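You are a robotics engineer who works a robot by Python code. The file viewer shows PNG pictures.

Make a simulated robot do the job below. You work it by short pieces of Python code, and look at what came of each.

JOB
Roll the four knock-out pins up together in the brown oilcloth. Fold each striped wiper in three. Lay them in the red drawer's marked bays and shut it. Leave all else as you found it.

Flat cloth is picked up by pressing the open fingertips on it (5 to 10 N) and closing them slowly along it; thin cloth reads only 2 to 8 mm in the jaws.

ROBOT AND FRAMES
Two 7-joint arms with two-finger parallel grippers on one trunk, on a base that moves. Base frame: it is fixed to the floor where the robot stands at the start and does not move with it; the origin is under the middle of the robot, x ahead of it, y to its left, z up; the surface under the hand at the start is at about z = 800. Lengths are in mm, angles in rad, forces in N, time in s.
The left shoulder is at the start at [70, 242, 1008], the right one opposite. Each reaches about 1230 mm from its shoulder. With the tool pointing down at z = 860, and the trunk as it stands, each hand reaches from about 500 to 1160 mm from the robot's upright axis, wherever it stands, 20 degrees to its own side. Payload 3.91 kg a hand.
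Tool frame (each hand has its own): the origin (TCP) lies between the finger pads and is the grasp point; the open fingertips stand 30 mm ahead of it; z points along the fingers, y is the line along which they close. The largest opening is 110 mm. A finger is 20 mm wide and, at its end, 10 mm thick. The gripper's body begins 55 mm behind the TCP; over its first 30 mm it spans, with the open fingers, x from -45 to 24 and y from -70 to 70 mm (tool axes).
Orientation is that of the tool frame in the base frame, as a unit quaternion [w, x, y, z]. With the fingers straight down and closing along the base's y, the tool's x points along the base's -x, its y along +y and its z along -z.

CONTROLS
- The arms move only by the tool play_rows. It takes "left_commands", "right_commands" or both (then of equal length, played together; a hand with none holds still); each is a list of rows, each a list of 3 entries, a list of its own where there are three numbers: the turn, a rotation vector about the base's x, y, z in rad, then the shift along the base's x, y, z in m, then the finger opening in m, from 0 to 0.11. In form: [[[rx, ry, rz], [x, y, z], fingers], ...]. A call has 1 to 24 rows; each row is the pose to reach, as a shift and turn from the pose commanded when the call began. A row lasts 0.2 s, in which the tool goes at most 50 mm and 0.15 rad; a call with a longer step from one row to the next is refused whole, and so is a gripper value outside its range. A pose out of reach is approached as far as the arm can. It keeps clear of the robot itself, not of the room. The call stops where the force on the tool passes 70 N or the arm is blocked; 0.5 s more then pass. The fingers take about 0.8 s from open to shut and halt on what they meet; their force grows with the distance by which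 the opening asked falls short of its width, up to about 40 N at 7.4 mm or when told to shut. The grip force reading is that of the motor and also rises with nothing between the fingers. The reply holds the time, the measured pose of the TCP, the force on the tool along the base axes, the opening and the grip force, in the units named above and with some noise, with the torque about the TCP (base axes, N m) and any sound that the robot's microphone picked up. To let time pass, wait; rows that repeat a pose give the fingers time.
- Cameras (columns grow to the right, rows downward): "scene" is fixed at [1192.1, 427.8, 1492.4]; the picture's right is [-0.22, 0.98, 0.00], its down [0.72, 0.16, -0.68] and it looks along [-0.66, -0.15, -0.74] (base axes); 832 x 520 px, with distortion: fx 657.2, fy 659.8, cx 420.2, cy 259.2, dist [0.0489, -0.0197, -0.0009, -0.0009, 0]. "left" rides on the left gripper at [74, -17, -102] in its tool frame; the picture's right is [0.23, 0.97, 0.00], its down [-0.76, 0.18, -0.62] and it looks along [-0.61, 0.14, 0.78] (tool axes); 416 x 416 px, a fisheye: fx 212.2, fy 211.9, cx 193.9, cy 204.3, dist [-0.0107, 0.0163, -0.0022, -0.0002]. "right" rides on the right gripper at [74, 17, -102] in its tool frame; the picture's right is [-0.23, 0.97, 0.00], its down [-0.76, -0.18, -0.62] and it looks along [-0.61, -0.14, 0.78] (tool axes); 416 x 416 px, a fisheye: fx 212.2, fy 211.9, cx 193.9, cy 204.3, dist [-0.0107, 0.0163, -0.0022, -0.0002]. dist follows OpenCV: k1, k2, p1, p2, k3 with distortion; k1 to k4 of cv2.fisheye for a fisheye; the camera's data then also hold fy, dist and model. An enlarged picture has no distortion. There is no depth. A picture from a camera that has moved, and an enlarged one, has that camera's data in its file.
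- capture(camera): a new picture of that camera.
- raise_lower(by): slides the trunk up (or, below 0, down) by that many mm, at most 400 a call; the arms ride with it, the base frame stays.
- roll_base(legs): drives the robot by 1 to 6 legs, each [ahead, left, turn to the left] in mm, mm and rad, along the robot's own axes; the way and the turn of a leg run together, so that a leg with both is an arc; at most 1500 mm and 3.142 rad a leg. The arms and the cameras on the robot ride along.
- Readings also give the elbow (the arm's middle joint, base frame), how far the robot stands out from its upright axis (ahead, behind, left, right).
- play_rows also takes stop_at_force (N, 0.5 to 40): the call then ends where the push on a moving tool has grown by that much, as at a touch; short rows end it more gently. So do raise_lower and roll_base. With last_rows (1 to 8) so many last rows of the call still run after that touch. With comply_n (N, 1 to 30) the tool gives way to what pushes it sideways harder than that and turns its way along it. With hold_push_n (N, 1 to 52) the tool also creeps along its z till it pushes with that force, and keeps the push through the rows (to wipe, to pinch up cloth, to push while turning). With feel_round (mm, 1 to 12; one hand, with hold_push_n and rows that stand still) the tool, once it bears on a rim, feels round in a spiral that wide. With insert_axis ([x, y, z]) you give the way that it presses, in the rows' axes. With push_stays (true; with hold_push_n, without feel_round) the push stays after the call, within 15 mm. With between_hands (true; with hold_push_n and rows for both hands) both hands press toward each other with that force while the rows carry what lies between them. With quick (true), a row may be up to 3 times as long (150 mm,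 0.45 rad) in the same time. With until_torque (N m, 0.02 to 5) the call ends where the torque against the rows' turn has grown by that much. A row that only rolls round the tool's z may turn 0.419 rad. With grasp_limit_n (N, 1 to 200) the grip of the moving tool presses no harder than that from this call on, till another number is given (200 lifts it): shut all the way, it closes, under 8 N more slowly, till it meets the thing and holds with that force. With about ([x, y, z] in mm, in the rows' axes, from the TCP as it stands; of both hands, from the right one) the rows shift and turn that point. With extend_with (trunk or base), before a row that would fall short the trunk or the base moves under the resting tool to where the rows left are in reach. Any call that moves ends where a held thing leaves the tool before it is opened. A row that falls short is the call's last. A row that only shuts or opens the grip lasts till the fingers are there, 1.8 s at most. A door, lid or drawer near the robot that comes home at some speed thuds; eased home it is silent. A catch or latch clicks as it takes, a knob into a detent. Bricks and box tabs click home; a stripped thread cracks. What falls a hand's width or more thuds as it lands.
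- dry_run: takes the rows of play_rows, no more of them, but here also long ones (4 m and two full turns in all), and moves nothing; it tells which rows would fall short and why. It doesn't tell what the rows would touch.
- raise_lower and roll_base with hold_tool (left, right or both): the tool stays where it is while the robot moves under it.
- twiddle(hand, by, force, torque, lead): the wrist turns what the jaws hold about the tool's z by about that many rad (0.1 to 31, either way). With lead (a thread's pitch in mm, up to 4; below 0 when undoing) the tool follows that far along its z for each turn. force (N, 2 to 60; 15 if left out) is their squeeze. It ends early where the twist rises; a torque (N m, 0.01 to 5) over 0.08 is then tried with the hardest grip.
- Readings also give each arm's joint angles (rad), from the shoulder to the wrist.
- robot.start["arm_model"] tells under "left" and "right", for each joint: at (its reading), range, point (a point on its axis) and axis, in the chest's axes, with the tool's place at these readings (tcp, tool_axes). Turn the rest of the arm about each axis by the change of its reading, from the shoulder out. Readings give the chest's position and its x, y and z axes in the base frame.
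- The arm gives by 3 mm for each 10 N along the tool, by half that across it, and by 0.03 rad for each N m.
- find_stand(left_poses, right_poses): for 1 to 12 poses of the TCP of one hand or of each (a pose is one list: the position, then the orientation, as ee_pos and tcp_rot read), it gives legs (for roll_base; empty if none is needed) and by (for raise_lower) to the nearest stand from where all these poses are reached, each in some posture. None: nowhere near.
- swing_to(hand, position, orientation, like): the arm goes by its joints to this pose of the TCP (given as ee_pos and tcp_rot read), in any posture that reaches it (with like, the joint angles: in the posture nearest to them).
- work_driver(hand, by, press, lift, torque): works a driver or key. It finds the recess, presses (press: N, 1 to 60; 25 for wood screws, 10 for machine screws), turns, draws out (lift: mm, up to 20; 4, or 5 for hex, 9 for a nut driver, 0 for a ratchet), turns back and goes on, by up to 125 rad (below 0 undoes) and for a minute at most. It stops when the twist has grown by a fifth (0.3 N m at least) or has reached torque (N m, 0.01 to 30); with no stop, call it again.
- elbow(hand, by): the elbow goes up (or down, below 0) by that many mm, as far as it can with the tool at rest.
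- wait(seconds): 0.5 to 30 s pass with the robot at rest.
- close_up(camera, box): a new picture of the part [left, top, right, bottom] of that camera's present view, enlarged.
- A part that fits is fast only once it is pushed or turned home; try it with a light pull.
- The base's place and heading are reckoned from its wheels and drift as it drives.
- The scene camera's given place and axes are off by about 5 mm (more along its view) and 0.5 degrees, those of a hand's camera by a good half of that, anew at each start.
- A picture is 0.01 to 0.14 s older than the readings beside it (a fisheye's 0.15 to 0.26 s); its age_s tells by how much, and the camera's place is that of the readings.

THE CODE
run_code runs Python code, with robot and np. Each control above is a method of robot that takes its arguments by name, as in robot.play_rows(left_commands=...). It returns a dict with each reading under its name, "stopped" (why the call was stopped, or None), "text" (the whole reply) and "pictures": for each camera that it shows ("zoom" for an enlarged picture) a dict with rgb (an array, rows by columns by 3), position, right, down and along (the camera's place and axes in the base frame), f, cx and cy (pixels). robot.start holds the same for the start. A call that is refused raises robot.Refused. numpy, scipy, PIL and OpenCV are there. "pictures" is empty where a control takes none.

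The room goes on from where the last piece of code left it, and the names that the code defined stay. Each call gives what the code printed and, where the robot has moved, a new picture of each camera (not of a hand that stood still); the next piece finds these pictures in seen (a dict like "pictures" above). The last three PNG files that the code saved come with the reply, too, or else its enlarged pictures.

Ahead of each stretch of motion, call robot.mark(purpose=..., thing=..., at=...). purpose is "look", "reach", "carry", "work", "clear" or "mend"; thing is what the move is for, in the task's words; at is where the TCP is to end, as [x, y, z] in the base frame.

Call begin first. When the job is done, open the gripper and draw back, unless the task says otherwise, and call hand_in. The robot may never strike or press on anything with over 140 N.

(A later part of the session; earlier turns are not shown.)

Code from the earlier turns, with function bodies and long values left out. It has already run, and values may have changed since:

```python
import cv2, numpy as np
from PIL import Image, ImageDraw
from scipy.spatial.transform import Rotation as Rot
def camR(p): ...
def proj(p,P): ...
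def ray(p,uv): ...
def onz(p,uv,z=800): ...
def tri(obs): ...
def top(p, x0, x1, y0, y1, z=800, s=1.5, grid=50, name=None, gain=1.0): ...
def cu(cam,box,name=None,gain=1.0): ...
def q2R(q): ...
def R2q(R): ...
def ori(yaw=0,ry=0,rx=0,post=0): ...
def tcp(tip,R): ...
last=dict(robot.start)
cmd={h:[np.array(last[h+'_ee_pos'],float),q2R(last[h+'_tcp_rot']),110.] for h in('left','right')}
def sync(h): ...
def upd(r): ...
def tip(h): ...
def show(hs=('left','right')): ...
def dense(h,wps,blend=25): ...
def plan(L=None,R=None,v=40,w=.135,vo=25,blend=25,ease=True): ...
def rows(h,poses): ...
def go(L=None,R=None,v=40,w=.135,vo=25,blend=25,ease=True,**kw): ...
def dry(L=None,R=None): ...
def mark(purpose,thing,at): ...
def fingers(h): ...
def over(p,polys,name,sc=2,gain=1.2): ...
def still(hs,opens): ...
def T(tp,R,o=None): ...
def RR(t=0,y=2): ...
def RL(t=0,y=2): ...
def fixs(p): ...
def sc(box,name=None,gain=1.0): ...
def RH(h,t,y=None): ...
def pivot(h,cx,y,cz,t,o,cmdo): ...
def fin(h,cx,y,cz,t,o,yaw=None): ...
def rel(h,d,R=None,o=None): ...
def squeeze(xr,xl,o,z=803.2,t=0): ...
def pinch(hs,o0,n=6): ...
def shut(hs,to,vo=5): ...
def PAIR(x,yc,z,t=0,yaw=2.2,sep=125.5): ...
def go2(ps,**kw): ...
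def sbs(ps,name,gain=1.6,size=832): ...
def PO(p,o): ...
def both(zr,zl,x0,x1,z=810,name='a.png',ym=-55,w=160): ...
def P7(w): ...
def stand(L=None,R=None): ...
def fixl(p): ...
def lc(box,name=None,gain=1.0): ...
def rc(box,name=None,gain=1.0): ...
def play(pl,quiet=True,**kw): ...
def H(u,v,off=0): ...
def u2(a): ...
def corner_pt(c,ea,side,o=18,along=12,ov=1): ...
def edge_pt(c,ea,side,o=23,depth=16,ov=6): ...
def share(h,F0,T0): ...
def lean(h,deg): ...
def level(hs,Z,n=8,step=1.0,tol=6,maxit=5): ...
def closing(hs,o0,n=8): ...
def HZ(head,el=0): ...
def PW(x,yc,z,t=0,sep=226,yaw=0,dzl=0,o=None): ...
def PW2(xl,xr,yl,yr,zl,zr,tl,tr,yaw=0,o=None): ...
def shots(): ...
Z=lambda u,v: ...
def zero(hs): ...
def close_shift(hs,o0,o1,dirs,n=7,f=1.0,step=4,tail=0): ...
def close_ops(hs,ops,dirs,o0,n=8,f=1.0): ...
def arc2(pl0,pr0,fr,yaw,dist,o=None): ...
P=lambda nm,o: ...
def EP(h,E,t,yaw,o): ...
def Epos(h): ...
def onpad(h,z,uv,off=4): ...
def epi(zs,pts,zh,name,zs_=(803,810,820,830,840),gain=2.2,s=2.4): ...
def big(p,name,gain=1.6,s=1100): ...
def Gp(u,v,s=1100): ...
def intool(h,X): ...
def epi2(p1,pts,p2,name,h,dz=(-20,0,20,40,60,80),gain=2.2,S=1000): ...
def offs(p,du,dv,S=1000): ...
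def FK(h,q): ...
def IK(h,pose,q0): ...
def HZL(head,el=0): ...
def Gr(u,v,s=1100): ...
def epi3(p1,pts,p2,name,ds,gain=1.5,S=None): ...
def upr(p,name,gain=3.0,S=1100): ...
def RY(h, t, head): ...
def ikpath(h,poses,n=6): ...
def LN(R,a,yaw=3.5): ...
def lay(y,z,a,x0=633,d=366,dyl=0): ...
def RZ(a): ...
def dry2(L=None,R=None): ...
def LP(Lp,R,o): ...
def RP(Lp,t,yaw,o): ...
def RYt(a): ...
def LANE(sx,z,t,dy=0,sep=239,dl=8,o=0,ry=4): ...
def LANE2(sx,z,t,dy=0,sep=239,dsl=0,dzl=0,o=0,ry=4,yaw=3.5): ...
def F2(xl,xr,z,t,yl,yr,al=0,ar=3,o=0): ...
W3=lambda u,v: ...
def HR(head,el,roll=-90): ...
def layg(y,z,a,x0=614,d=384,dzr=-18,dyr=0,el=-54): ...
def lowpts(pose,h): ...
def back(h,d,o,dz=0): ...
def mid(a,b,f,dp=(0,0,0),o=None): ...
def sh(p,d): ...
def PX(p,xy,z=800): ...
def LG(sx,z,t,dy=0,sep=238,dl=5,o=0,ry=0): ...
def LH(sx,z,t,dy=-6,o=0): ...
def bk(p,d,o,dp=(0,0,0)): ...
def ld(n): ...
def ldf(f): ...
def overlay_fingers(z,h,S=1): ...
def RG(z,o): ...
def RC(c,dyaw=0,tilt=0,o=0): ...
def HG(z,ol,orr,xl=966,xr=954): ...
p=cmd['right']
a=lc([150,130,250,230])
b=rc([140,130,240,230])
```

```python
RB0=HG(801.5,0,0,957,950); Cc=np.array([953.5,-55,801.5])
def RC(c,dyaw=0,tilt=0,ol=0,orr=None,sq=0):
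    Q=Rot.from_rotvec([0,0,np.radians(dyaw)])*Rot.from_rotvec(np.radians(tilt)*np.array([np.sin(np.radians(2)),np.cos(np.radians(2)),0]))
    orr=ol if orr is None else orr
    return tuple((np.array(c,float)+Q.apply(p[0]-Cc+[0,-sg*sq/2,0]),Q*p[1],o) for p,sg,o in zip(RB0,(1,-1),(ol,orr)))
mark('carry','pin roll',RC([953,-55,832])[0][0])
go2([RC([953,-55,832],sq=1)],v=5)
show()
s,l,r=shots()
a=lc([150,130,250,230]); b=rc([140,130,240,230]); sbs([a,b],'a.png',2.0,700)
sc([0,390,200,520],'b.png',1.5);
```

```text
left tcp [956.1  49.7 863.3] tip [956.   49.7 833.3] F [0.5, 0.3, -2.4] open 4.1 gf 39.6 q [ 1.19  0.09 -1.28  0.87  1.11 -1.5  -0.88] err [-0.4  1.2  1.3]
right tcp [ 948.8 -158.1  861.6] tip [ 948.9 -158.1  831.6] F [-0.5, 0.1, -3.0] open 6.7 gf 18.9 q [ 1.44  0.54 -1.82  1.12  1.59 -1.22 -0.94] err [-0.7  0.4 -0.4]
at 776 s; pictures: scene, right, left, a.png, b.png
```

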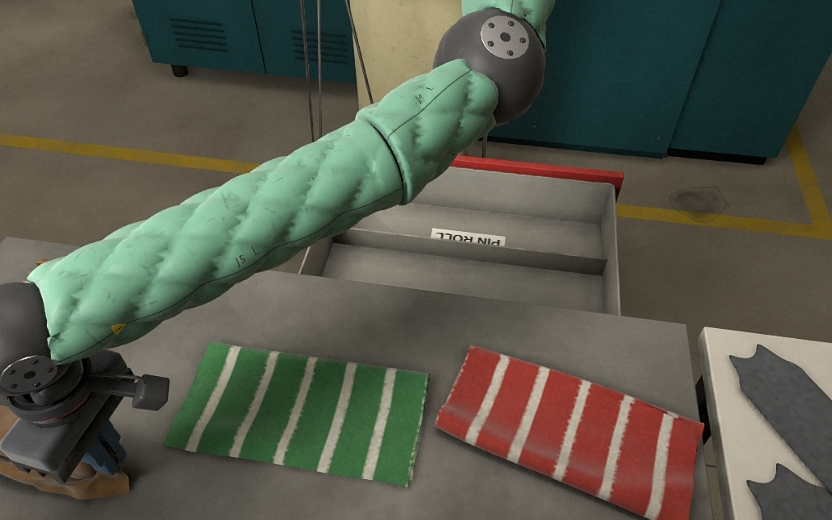

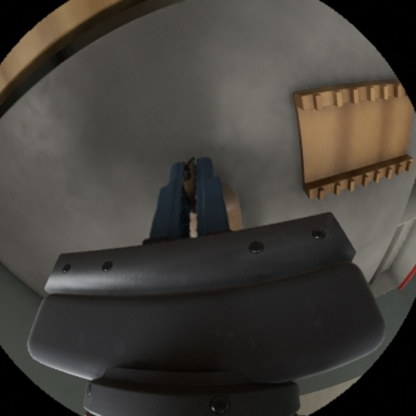

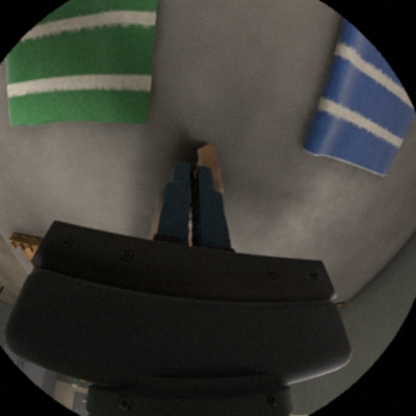

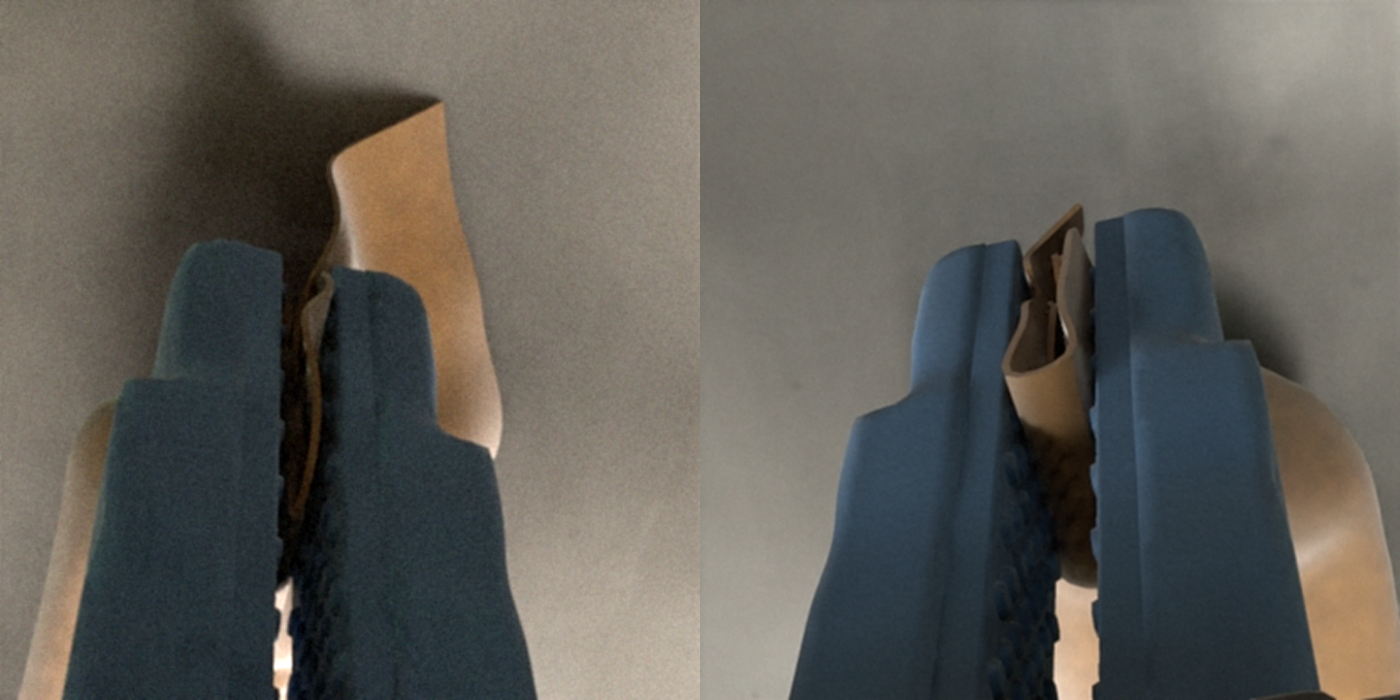

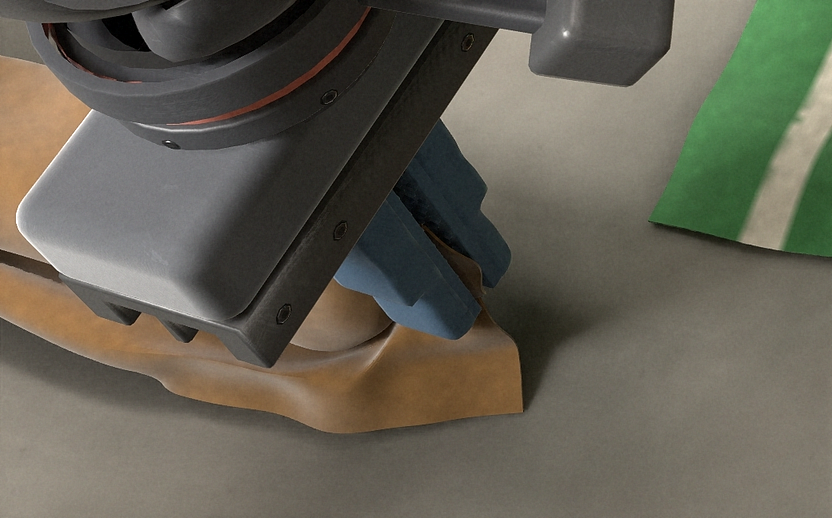

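```python
pl=[RC([945,-48,868],sq=1),RC([880,10,882],1.5,sq=1),RC([750,110,880],3.5,sq=1)]
pl2=[RC([600,230,872],5,2,sq=1),RC([470,320,820],5.7,6,sq=1),RC([392,335,735],5.7,10,sq=1)]
t_=dry2([p[0] for p in pl+pl2+[RC([362,333,648],5.7,10)]],[p[1] for p in pl+pl2+[RC([362,333,648],5.7,10)]]); print(t_)
if 'every row' in t_:
    mark('carry','pin roll',RC([362,333,648],5.7,10)[0][0])
    go2(pl,v=[12,20,24],blend=25)
    show()
    s,l,r=shots()
    a=lc([150,130,250,230]); b=rc([140,130,240,230]); sbs([a,b],'a.png',2.0,700)
    sc([130,250,400,420],'b.png',1.5);
```

```text
every row is in reach
left tcp [746.2 216.1 911.9] tip [746.2 216.1 881.9] F [0.7, -0.3, -2.2] open 4.1 gf 40.0 q [ 1.05  0.61 -1.23  1.74  1.15 -1.66 -0.52] err [-1.   2.6  1.9]
right tcp [752.    6.8 910.2] tip [752.    6.8 880.2] F [-0.1, -0.3, -3.4] open 6.7 gf 19.2 q [ 1.52  0.59 -1.87  1.72  1.46 -1.25 -0.44] err [-0.8  0.3  0.2]
at 781 s; pictures: scene, right, left, a.png, b.png
```

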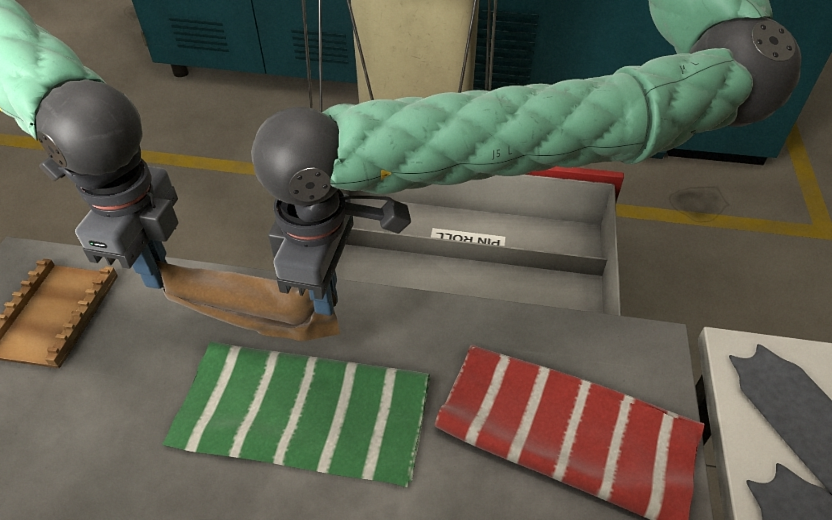

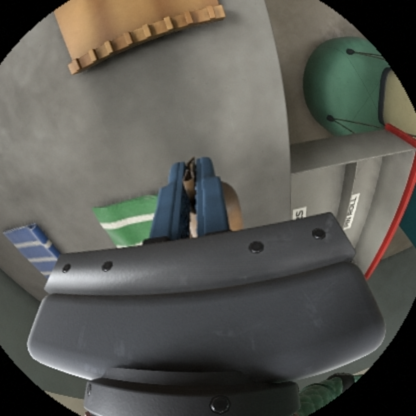

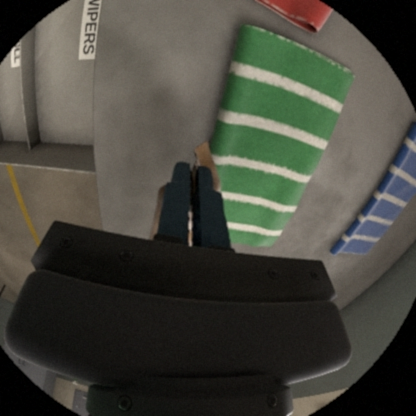

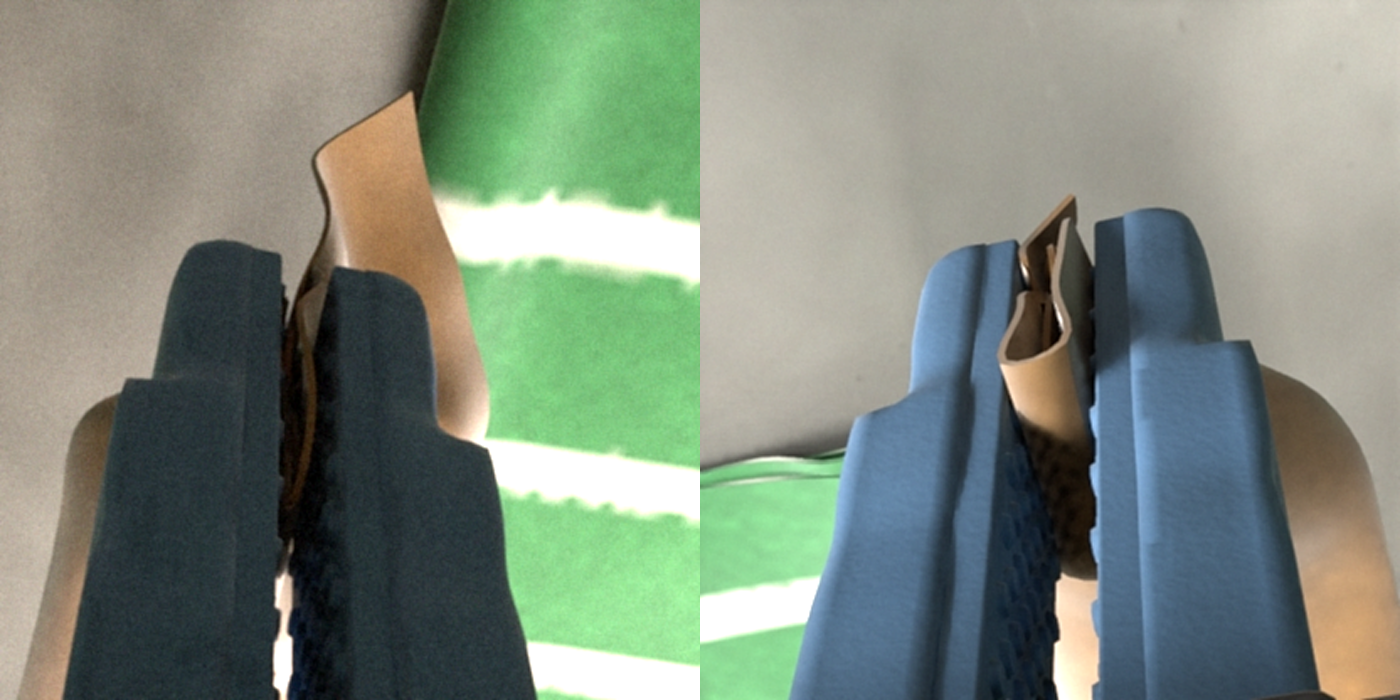

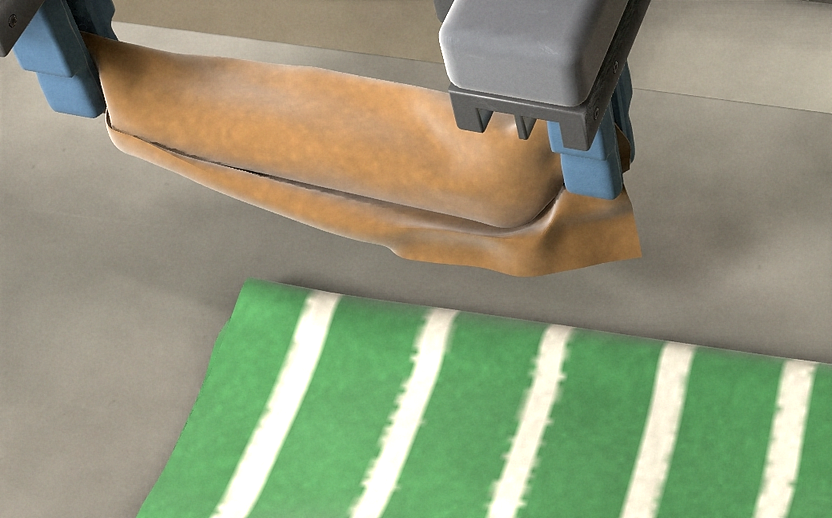

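```python
pl2=[RC([600,230,872],5,2,sq=1),RC([470,320,820],5.7,6,sq=1),RC([378,335,735],5.7,10,sq=1)]
mark('carry','pin roll',RC([362,333,648],5.7,10)[0][0])
go2(pl2,v=[26,26,20],blend=30)
show()
s,l,r=shots()
a=top(l,260,480,80,600,z=645,s=1.8,gain=1.6); b=top(r,260,480,80,600,z=645,s=1.8,gain=1.6)
Image.fromarray(np.vstack([a,b])).save('a.png')
sc([330,120,630,310],'b.png',1.5);
```

```text
left tcp [375.4 440.1 766.2] tip [370.2 439.7 736.7] F [0.4, 0.0, -2.2] open 4.1 gf 40.1 q [ 0.6   1.24 -1.34  2.27  1.03 -1.33 -0.45] err [-1.   1.4  1.6]
right tcp [389.2 231.7 764.9] tip [384.  231.2 735.4] F [-0.6, -0.3, -3.0] open 6.7 gf 17.8 q [ 1.24  0.22 -2.    2.    1.22 -1.24  0.24] err [-0.8 -0.3  0.4]
at 786 s; pictures: scene, right, left, a.png, b.png
```

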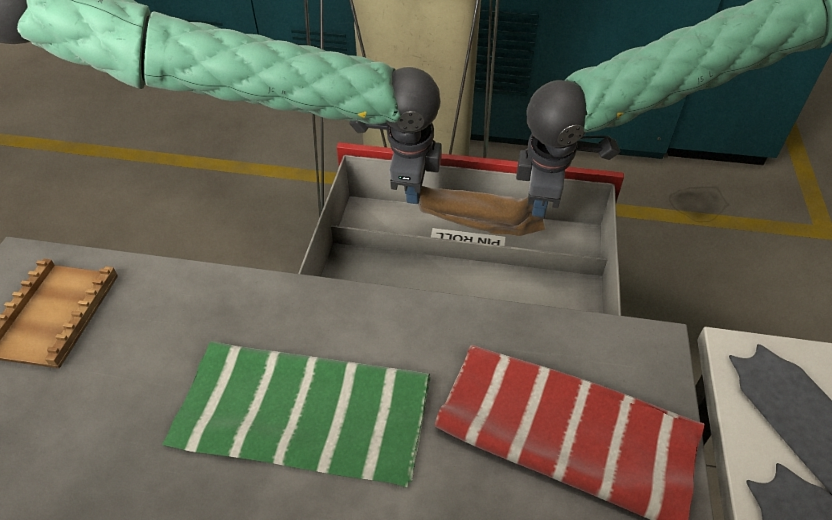

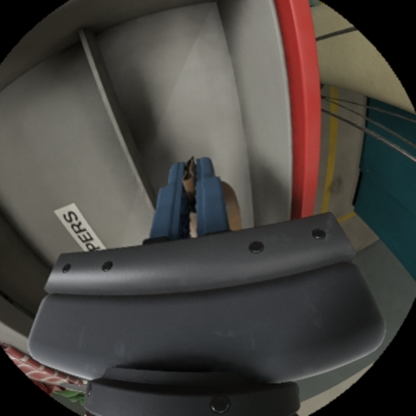

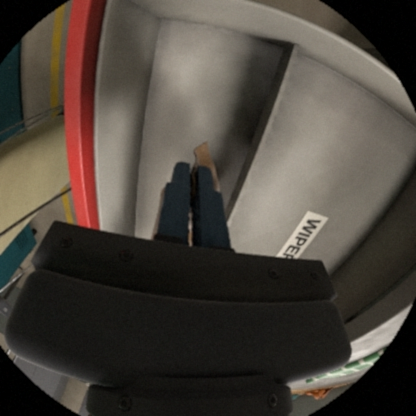

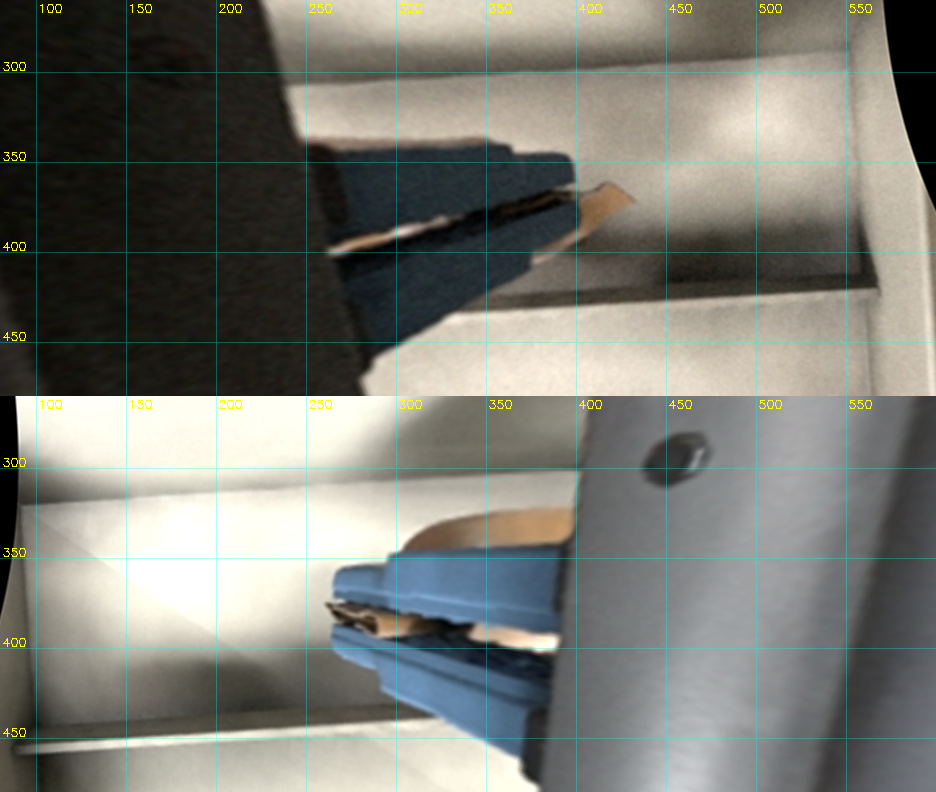

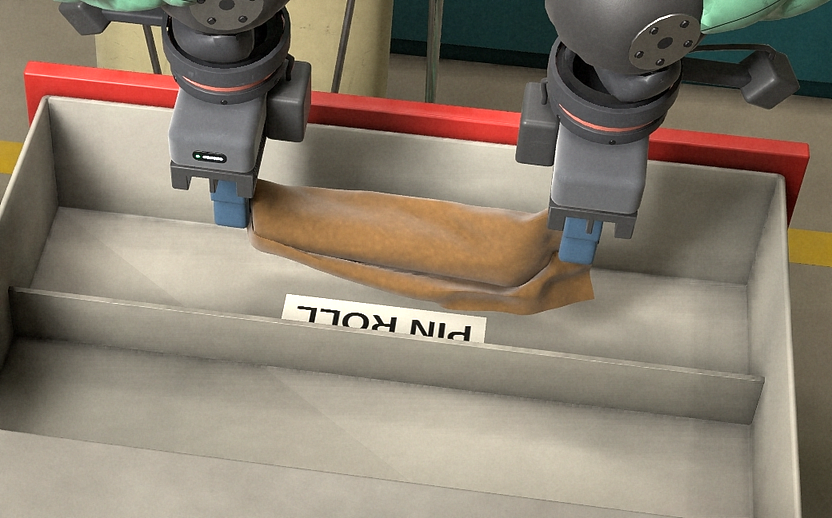

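```python
mark('carry','pin roll',RC([360,326,651],5.7,16)[0][0])
go2([RC([376,329,695],5.7,13,sq=1),RC([363,326,666],5.7,16,sq=1)],v=[14,10],blend=12)
show()
go2([RC([359,326,651],5.7,16,sq=0)],v=4,stop_at_force=7)
show()
sc([330,120,630,310],'b.png',1.5);
a=lc([120,110,280,250]); b=rc([110,110,270,250]); sbs([a,b],'a.png',1.7,700)
```

```text
left tcp [363.4 431.3 697.5] tip [355.3 430.6 668.6] F [0.6, 0.6, 0.0] open 4.1 gf 40.0 q [ 0.55  1.16 -1.37  2.15  1.05 -1.31 -0.49] err [-1.1  1.4  2.6]
right tcp [377.2 222.4 696. ] tip [369.1 221.9 667.1] F [-0.1, -0.2, -0.4] open 6.7 gf 18.4 q [ 1.16  0.23 -2.04  1.89  1.26 -1.17  0.14] err [-0.8 -0.8  1.2]
stopped: stopped in row 5 (right hand): the force on the tool changed by as much as was asked; the commanded pose now lies on the row's line, as far along as the tool got
left tcp [361.3 431.5 689.5] tip [353.2 430.8 660.6] F [0.3, 0.6, 0.9] open 4.1 gf 39.8 q [ 0.54  1.15 -1.38  2.14  1.04 -1.3  -0.49] err [0. 0. 0.]
right tcp [374.9 222.6 689.4] tip [366.8 222.1 660.5] F [-0.3, -1.2, 0.7] open 6.7 gf 18.0 q [ 1.15  0.23 -2.04  1.88  1.25 -1.16  0.14] err [0. 0. 0.]
STOPPED stopped in row 5 (right hand): the force on the tool changed by as much as was asked; the commanded pose now lies on the row's line, as far along as the tool got
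at 790 s; pictures: scene, right, left, b.png, a.png
```

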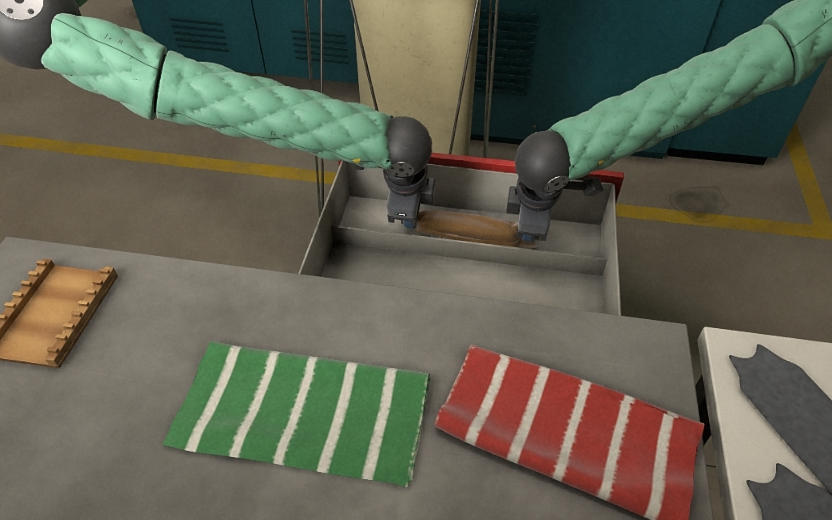

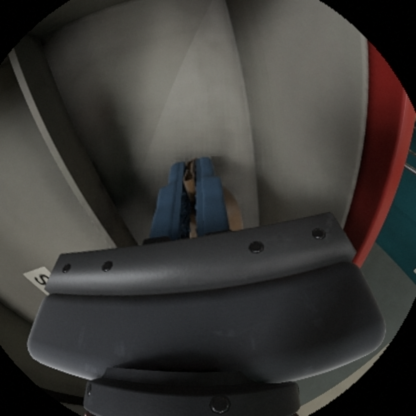

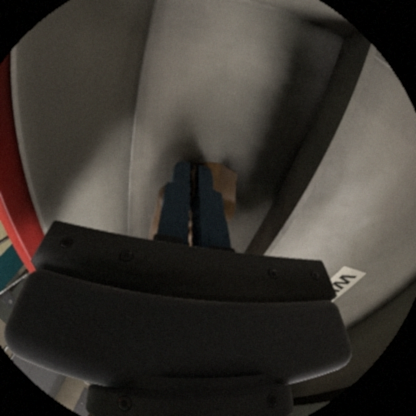

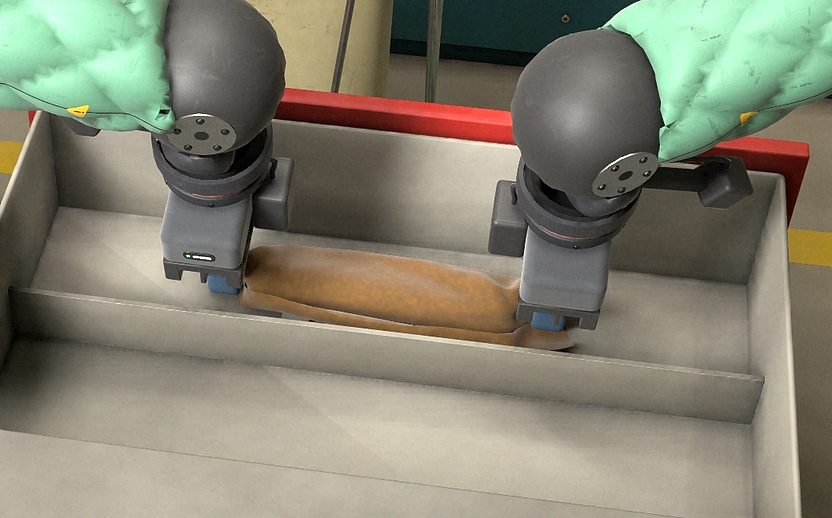

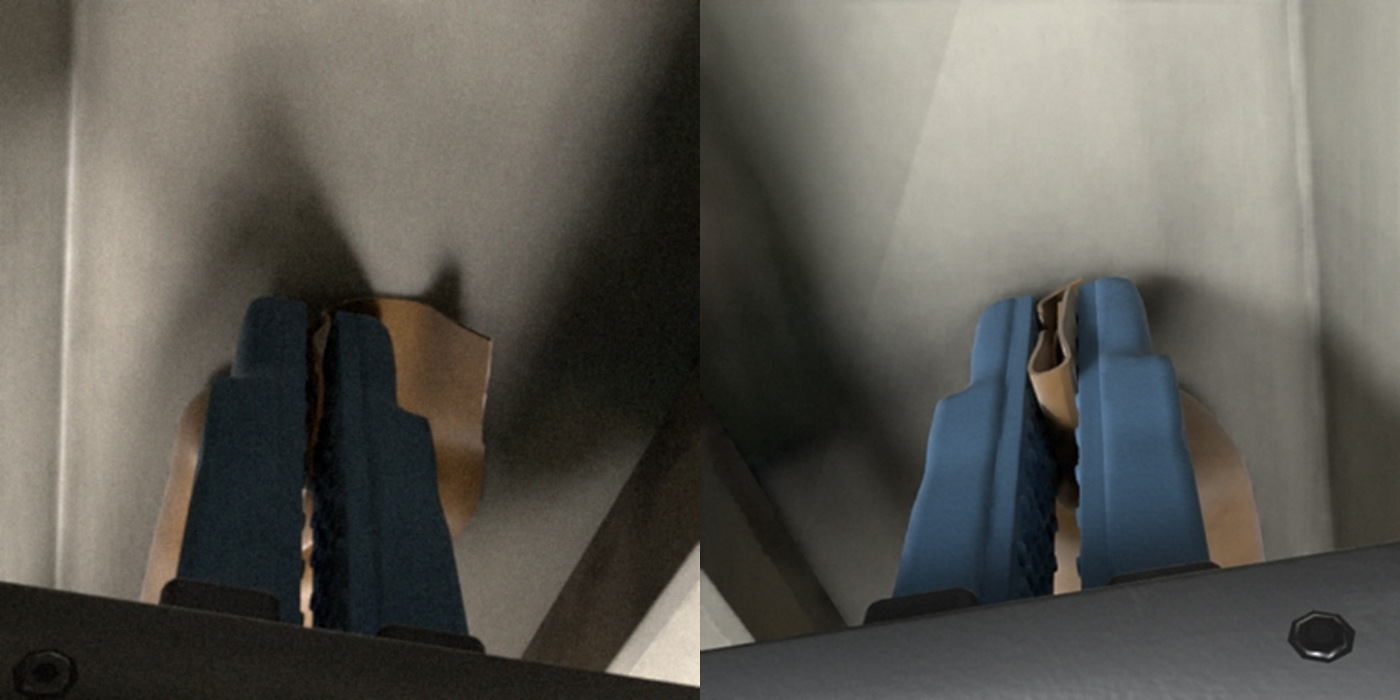

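```python
mark('clear','pin roll',RC([372,326,760],5.7,8)[0][0])
go2([RC([360,326,665],5.7,16,24),RC([362,326,676],5.7,14,46),RC([366,326,715],5.7,10,46),RC([385,322,770],5.7,4,40)],v=[8,10,18,24],vo=7,blend=6)
show()
s,l,r=shots()
sc([380,160,600,297],'b.png',1.6);
a=top(l,290,450,170,490,z=668,s=3,gain=1.6); b=top(r,290,450,170,490,z=668,s=3,gain=1.6)
Image.fromarray(np.vstack([a,b])).save('a.png')
```

```text
left tcp [379.8 425.7 800. ] tip [377.7 425.7 770.1] F [0.2, 0.1, 0.7] open 41.1 gf 0.0 q [ 0.59  1.24 -1.3   2.36  0.94 -1.36 -0.37] err [-0.4 -0.3  0.1]
right tcp [394.7 218.3 799.6] tip [392.5 218.2 769.7] F [-0.4, -0.5, -0.4] open 41.1 gf 0.1 q [ 1.29  0.25 -1.99  2.08  1.14 -1.28  0.32] err [ 0.8 -0.  -0.3]
at 793 s; pictures: scene, right, left, b.png, a.png
```

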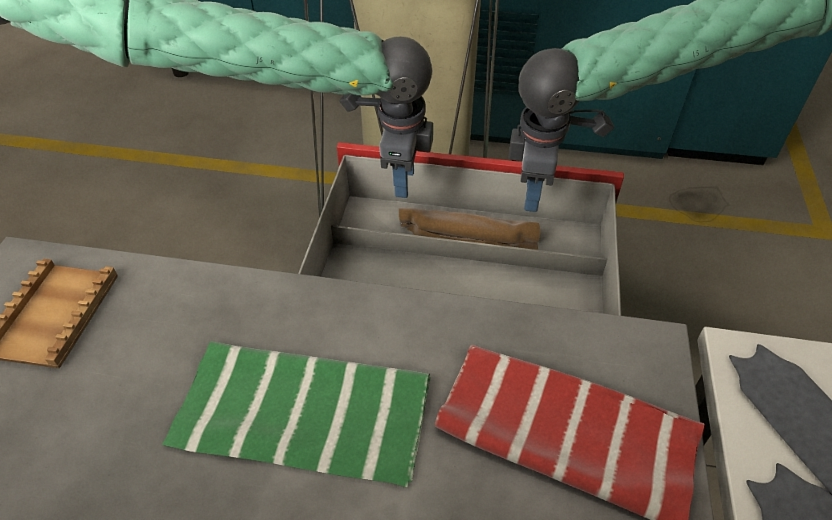

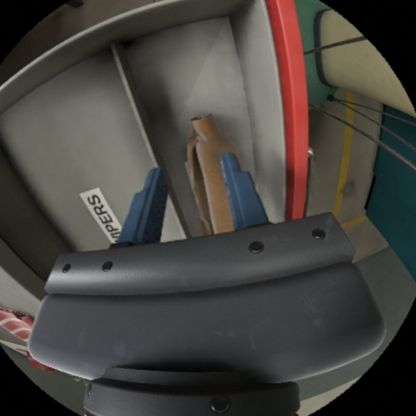

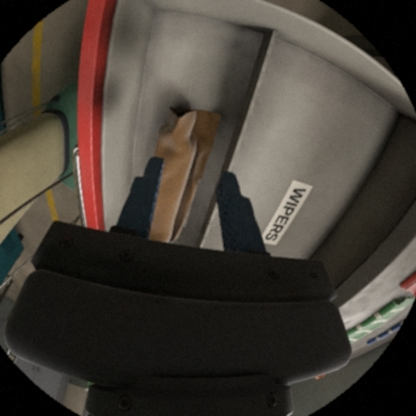

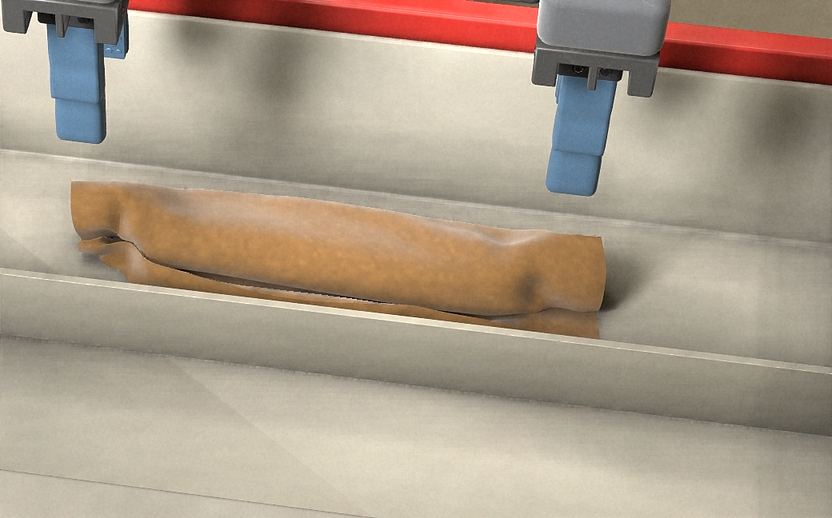

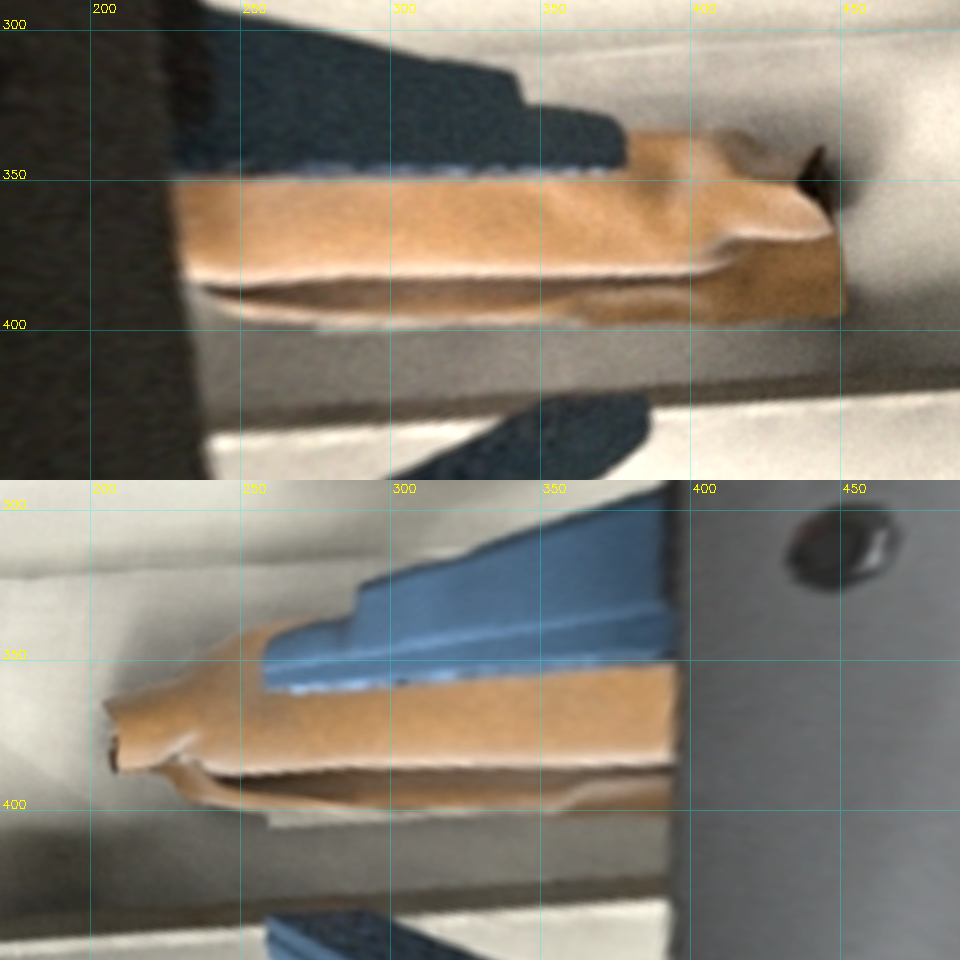

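```python
def SL(dx,dy,z,o=12): return T([812+dx,290+dy,z],RL(0,3.5),o),T([821.5+dx,120+dy,z],RR(0,3.5),o)
ps=[(T([480,400,840],RL(-5,3.5),30),T([495,200,840],RR(-5,3.5),30)),(T([620,350,870],RL(-4,3.5),18),T([635,165,870],RR(-4,3.5),18)),SL(-15,0,850),SL(0,0,820),SL(0,0,805)]
t_=dry2([p[0] for p in ps],[p[1] for p in ps]); print(t_)
if 'every row' in t_:
    mark('reach','green striped wiper',ps[-1][0][0])
    go2(ps,v=[36,40,40,24,8],blend=20)
    show()
    s,l,r=shots(); sbs([l,r],'h.png',gain=1.5)
```

```text
every row is in reach
left tcp [812.4 289.7 834.1] tip [812.3 289.8 804.1] F [0.8, 0.5, 0.5] open 12.9 gf 0.0 q [ 0.99  0.61 -1.2   1.52  1.1  -1.55 -0.69] err [ 0.4 -0.3 -0.9]
right tcp [822.4 120.1 833.7] tip [822.3 120.  803.7] F [-0.3, -0.4, -0.2] open 12.2 gf 0.0 q [ 1.42  0.32 -1.86  1.37  1.48 -1.21 -0.54] err [ 0.9  0.1 -1.3]
at 797 s; pictures: scene, right, left, h.png
```

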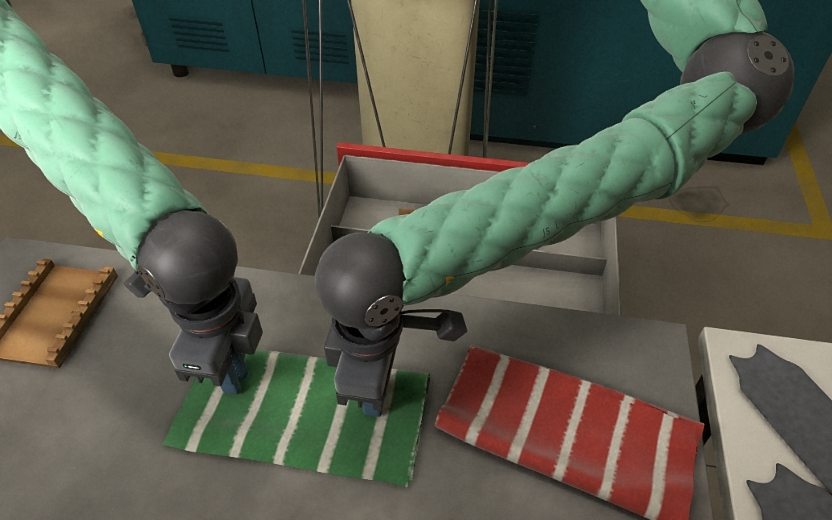

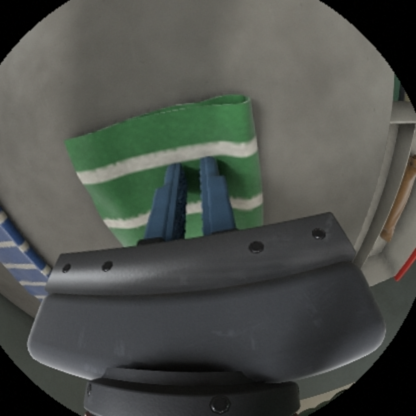

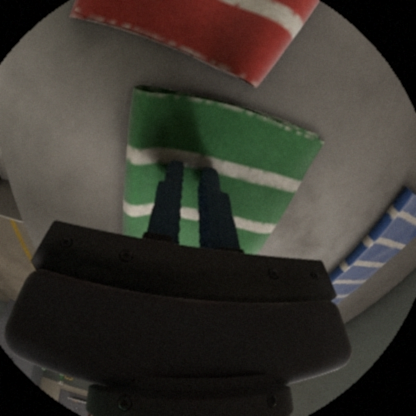

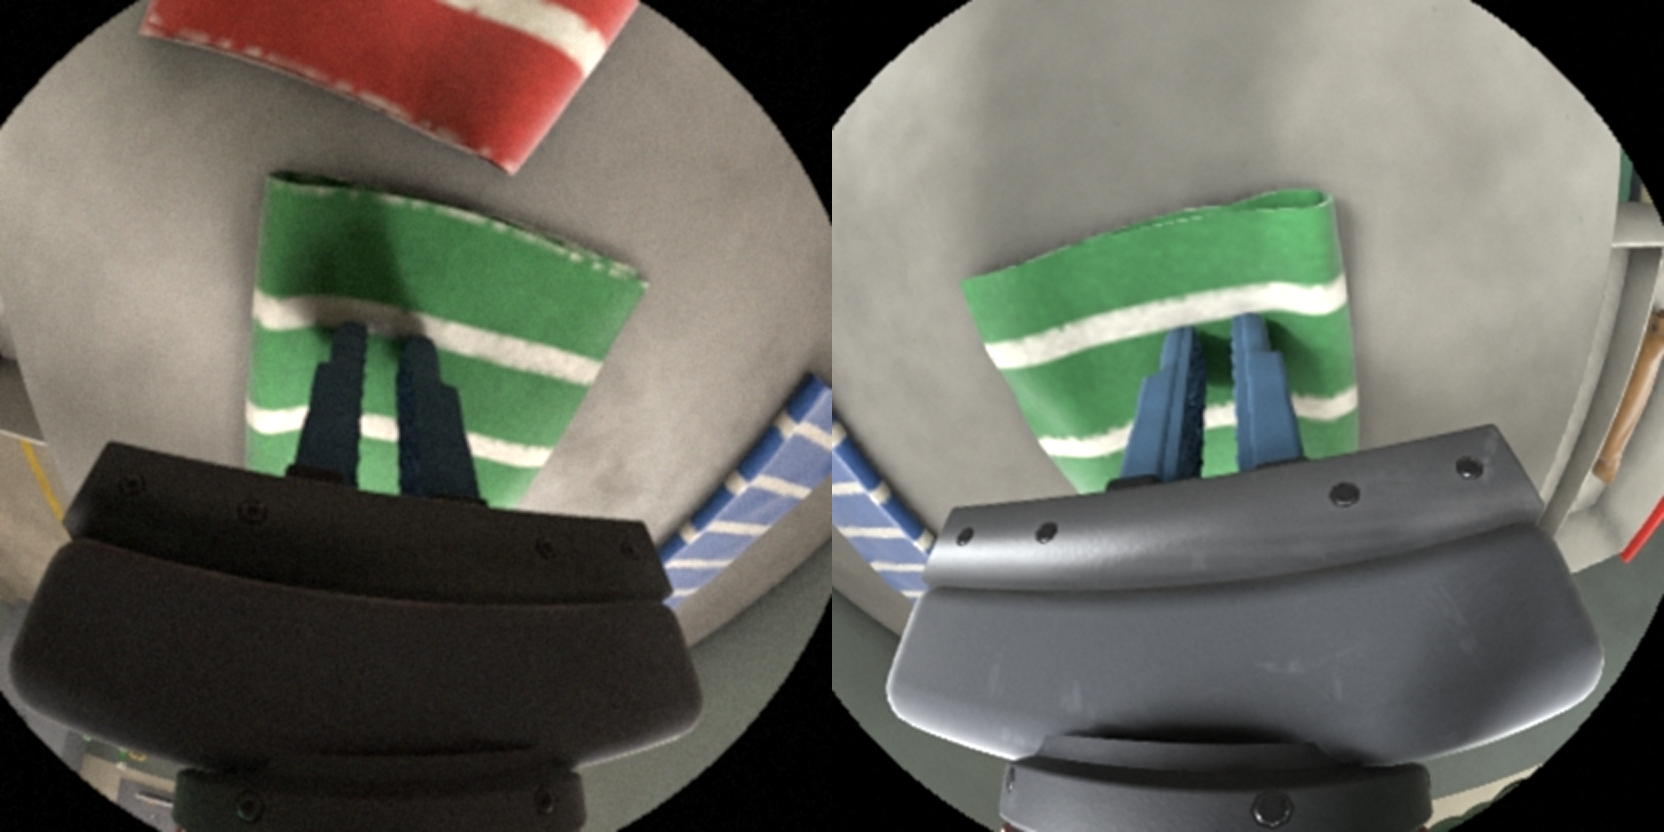

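```python
def slide(dL,dR=None,v=16,push=2.5,pre=3,rot=0):
    pl={}
    Wp={}
    for h,d in(('left',dL),('right',dR)):
        if d is None: continue
        p,R,o=cmd[h]; n=len(d)
        Wp[h]=[(p+np.array([a[0],a[1],0.]),Rot.from_rotvec([0,0,np.radians(rot*(i+1)/n)])*R,o) for i,a in enumerate(d)]
    pl=plan(Wp.get('left'),Wp.get('right'),v=v,blend=15)
    for h in pl: pl[h]=[(cmd[h][0].copy(),cmd[h][1],cmd[h][2])]*pre+pl[h]
    print(len(list(pl.values())[0]),'rows')
    return play(pl,hold_push_n=push)
mark('carry','green striped wiper',[735,225,833])
slide([(-85,2),(-150,17)],[(-85,2),(-150,17)])
show()
s,l,r=shots(); sbs([l,r],'h.png',gain=1.5)
top(s,560,860,20,450,name='t.png',s=2.4,gain=1.3);
```

```text
14 rows
left tcp [662.2 306.7 833. ] tip [662.2 306.8 803. ] F [1.3, 0.4, 2.4] open 12.6 gf 0.1 q [ 0.86  0.79 -1.2   1.9   1.05 -1.57 -0.5 ] err [0. 0. 0.]
right tcp [672.  137.1 832.9] tip [672.  137.  802.9] F [0.7, -0.9, 3.6] open 12.2 gf 0.0 q [ 1.4   0.41 -1.88  1.74  1.33 -1.23 -0.23] err [0. 0. 0.]
at 800 s; pictures: scene, right, left, h.png, t.png
```

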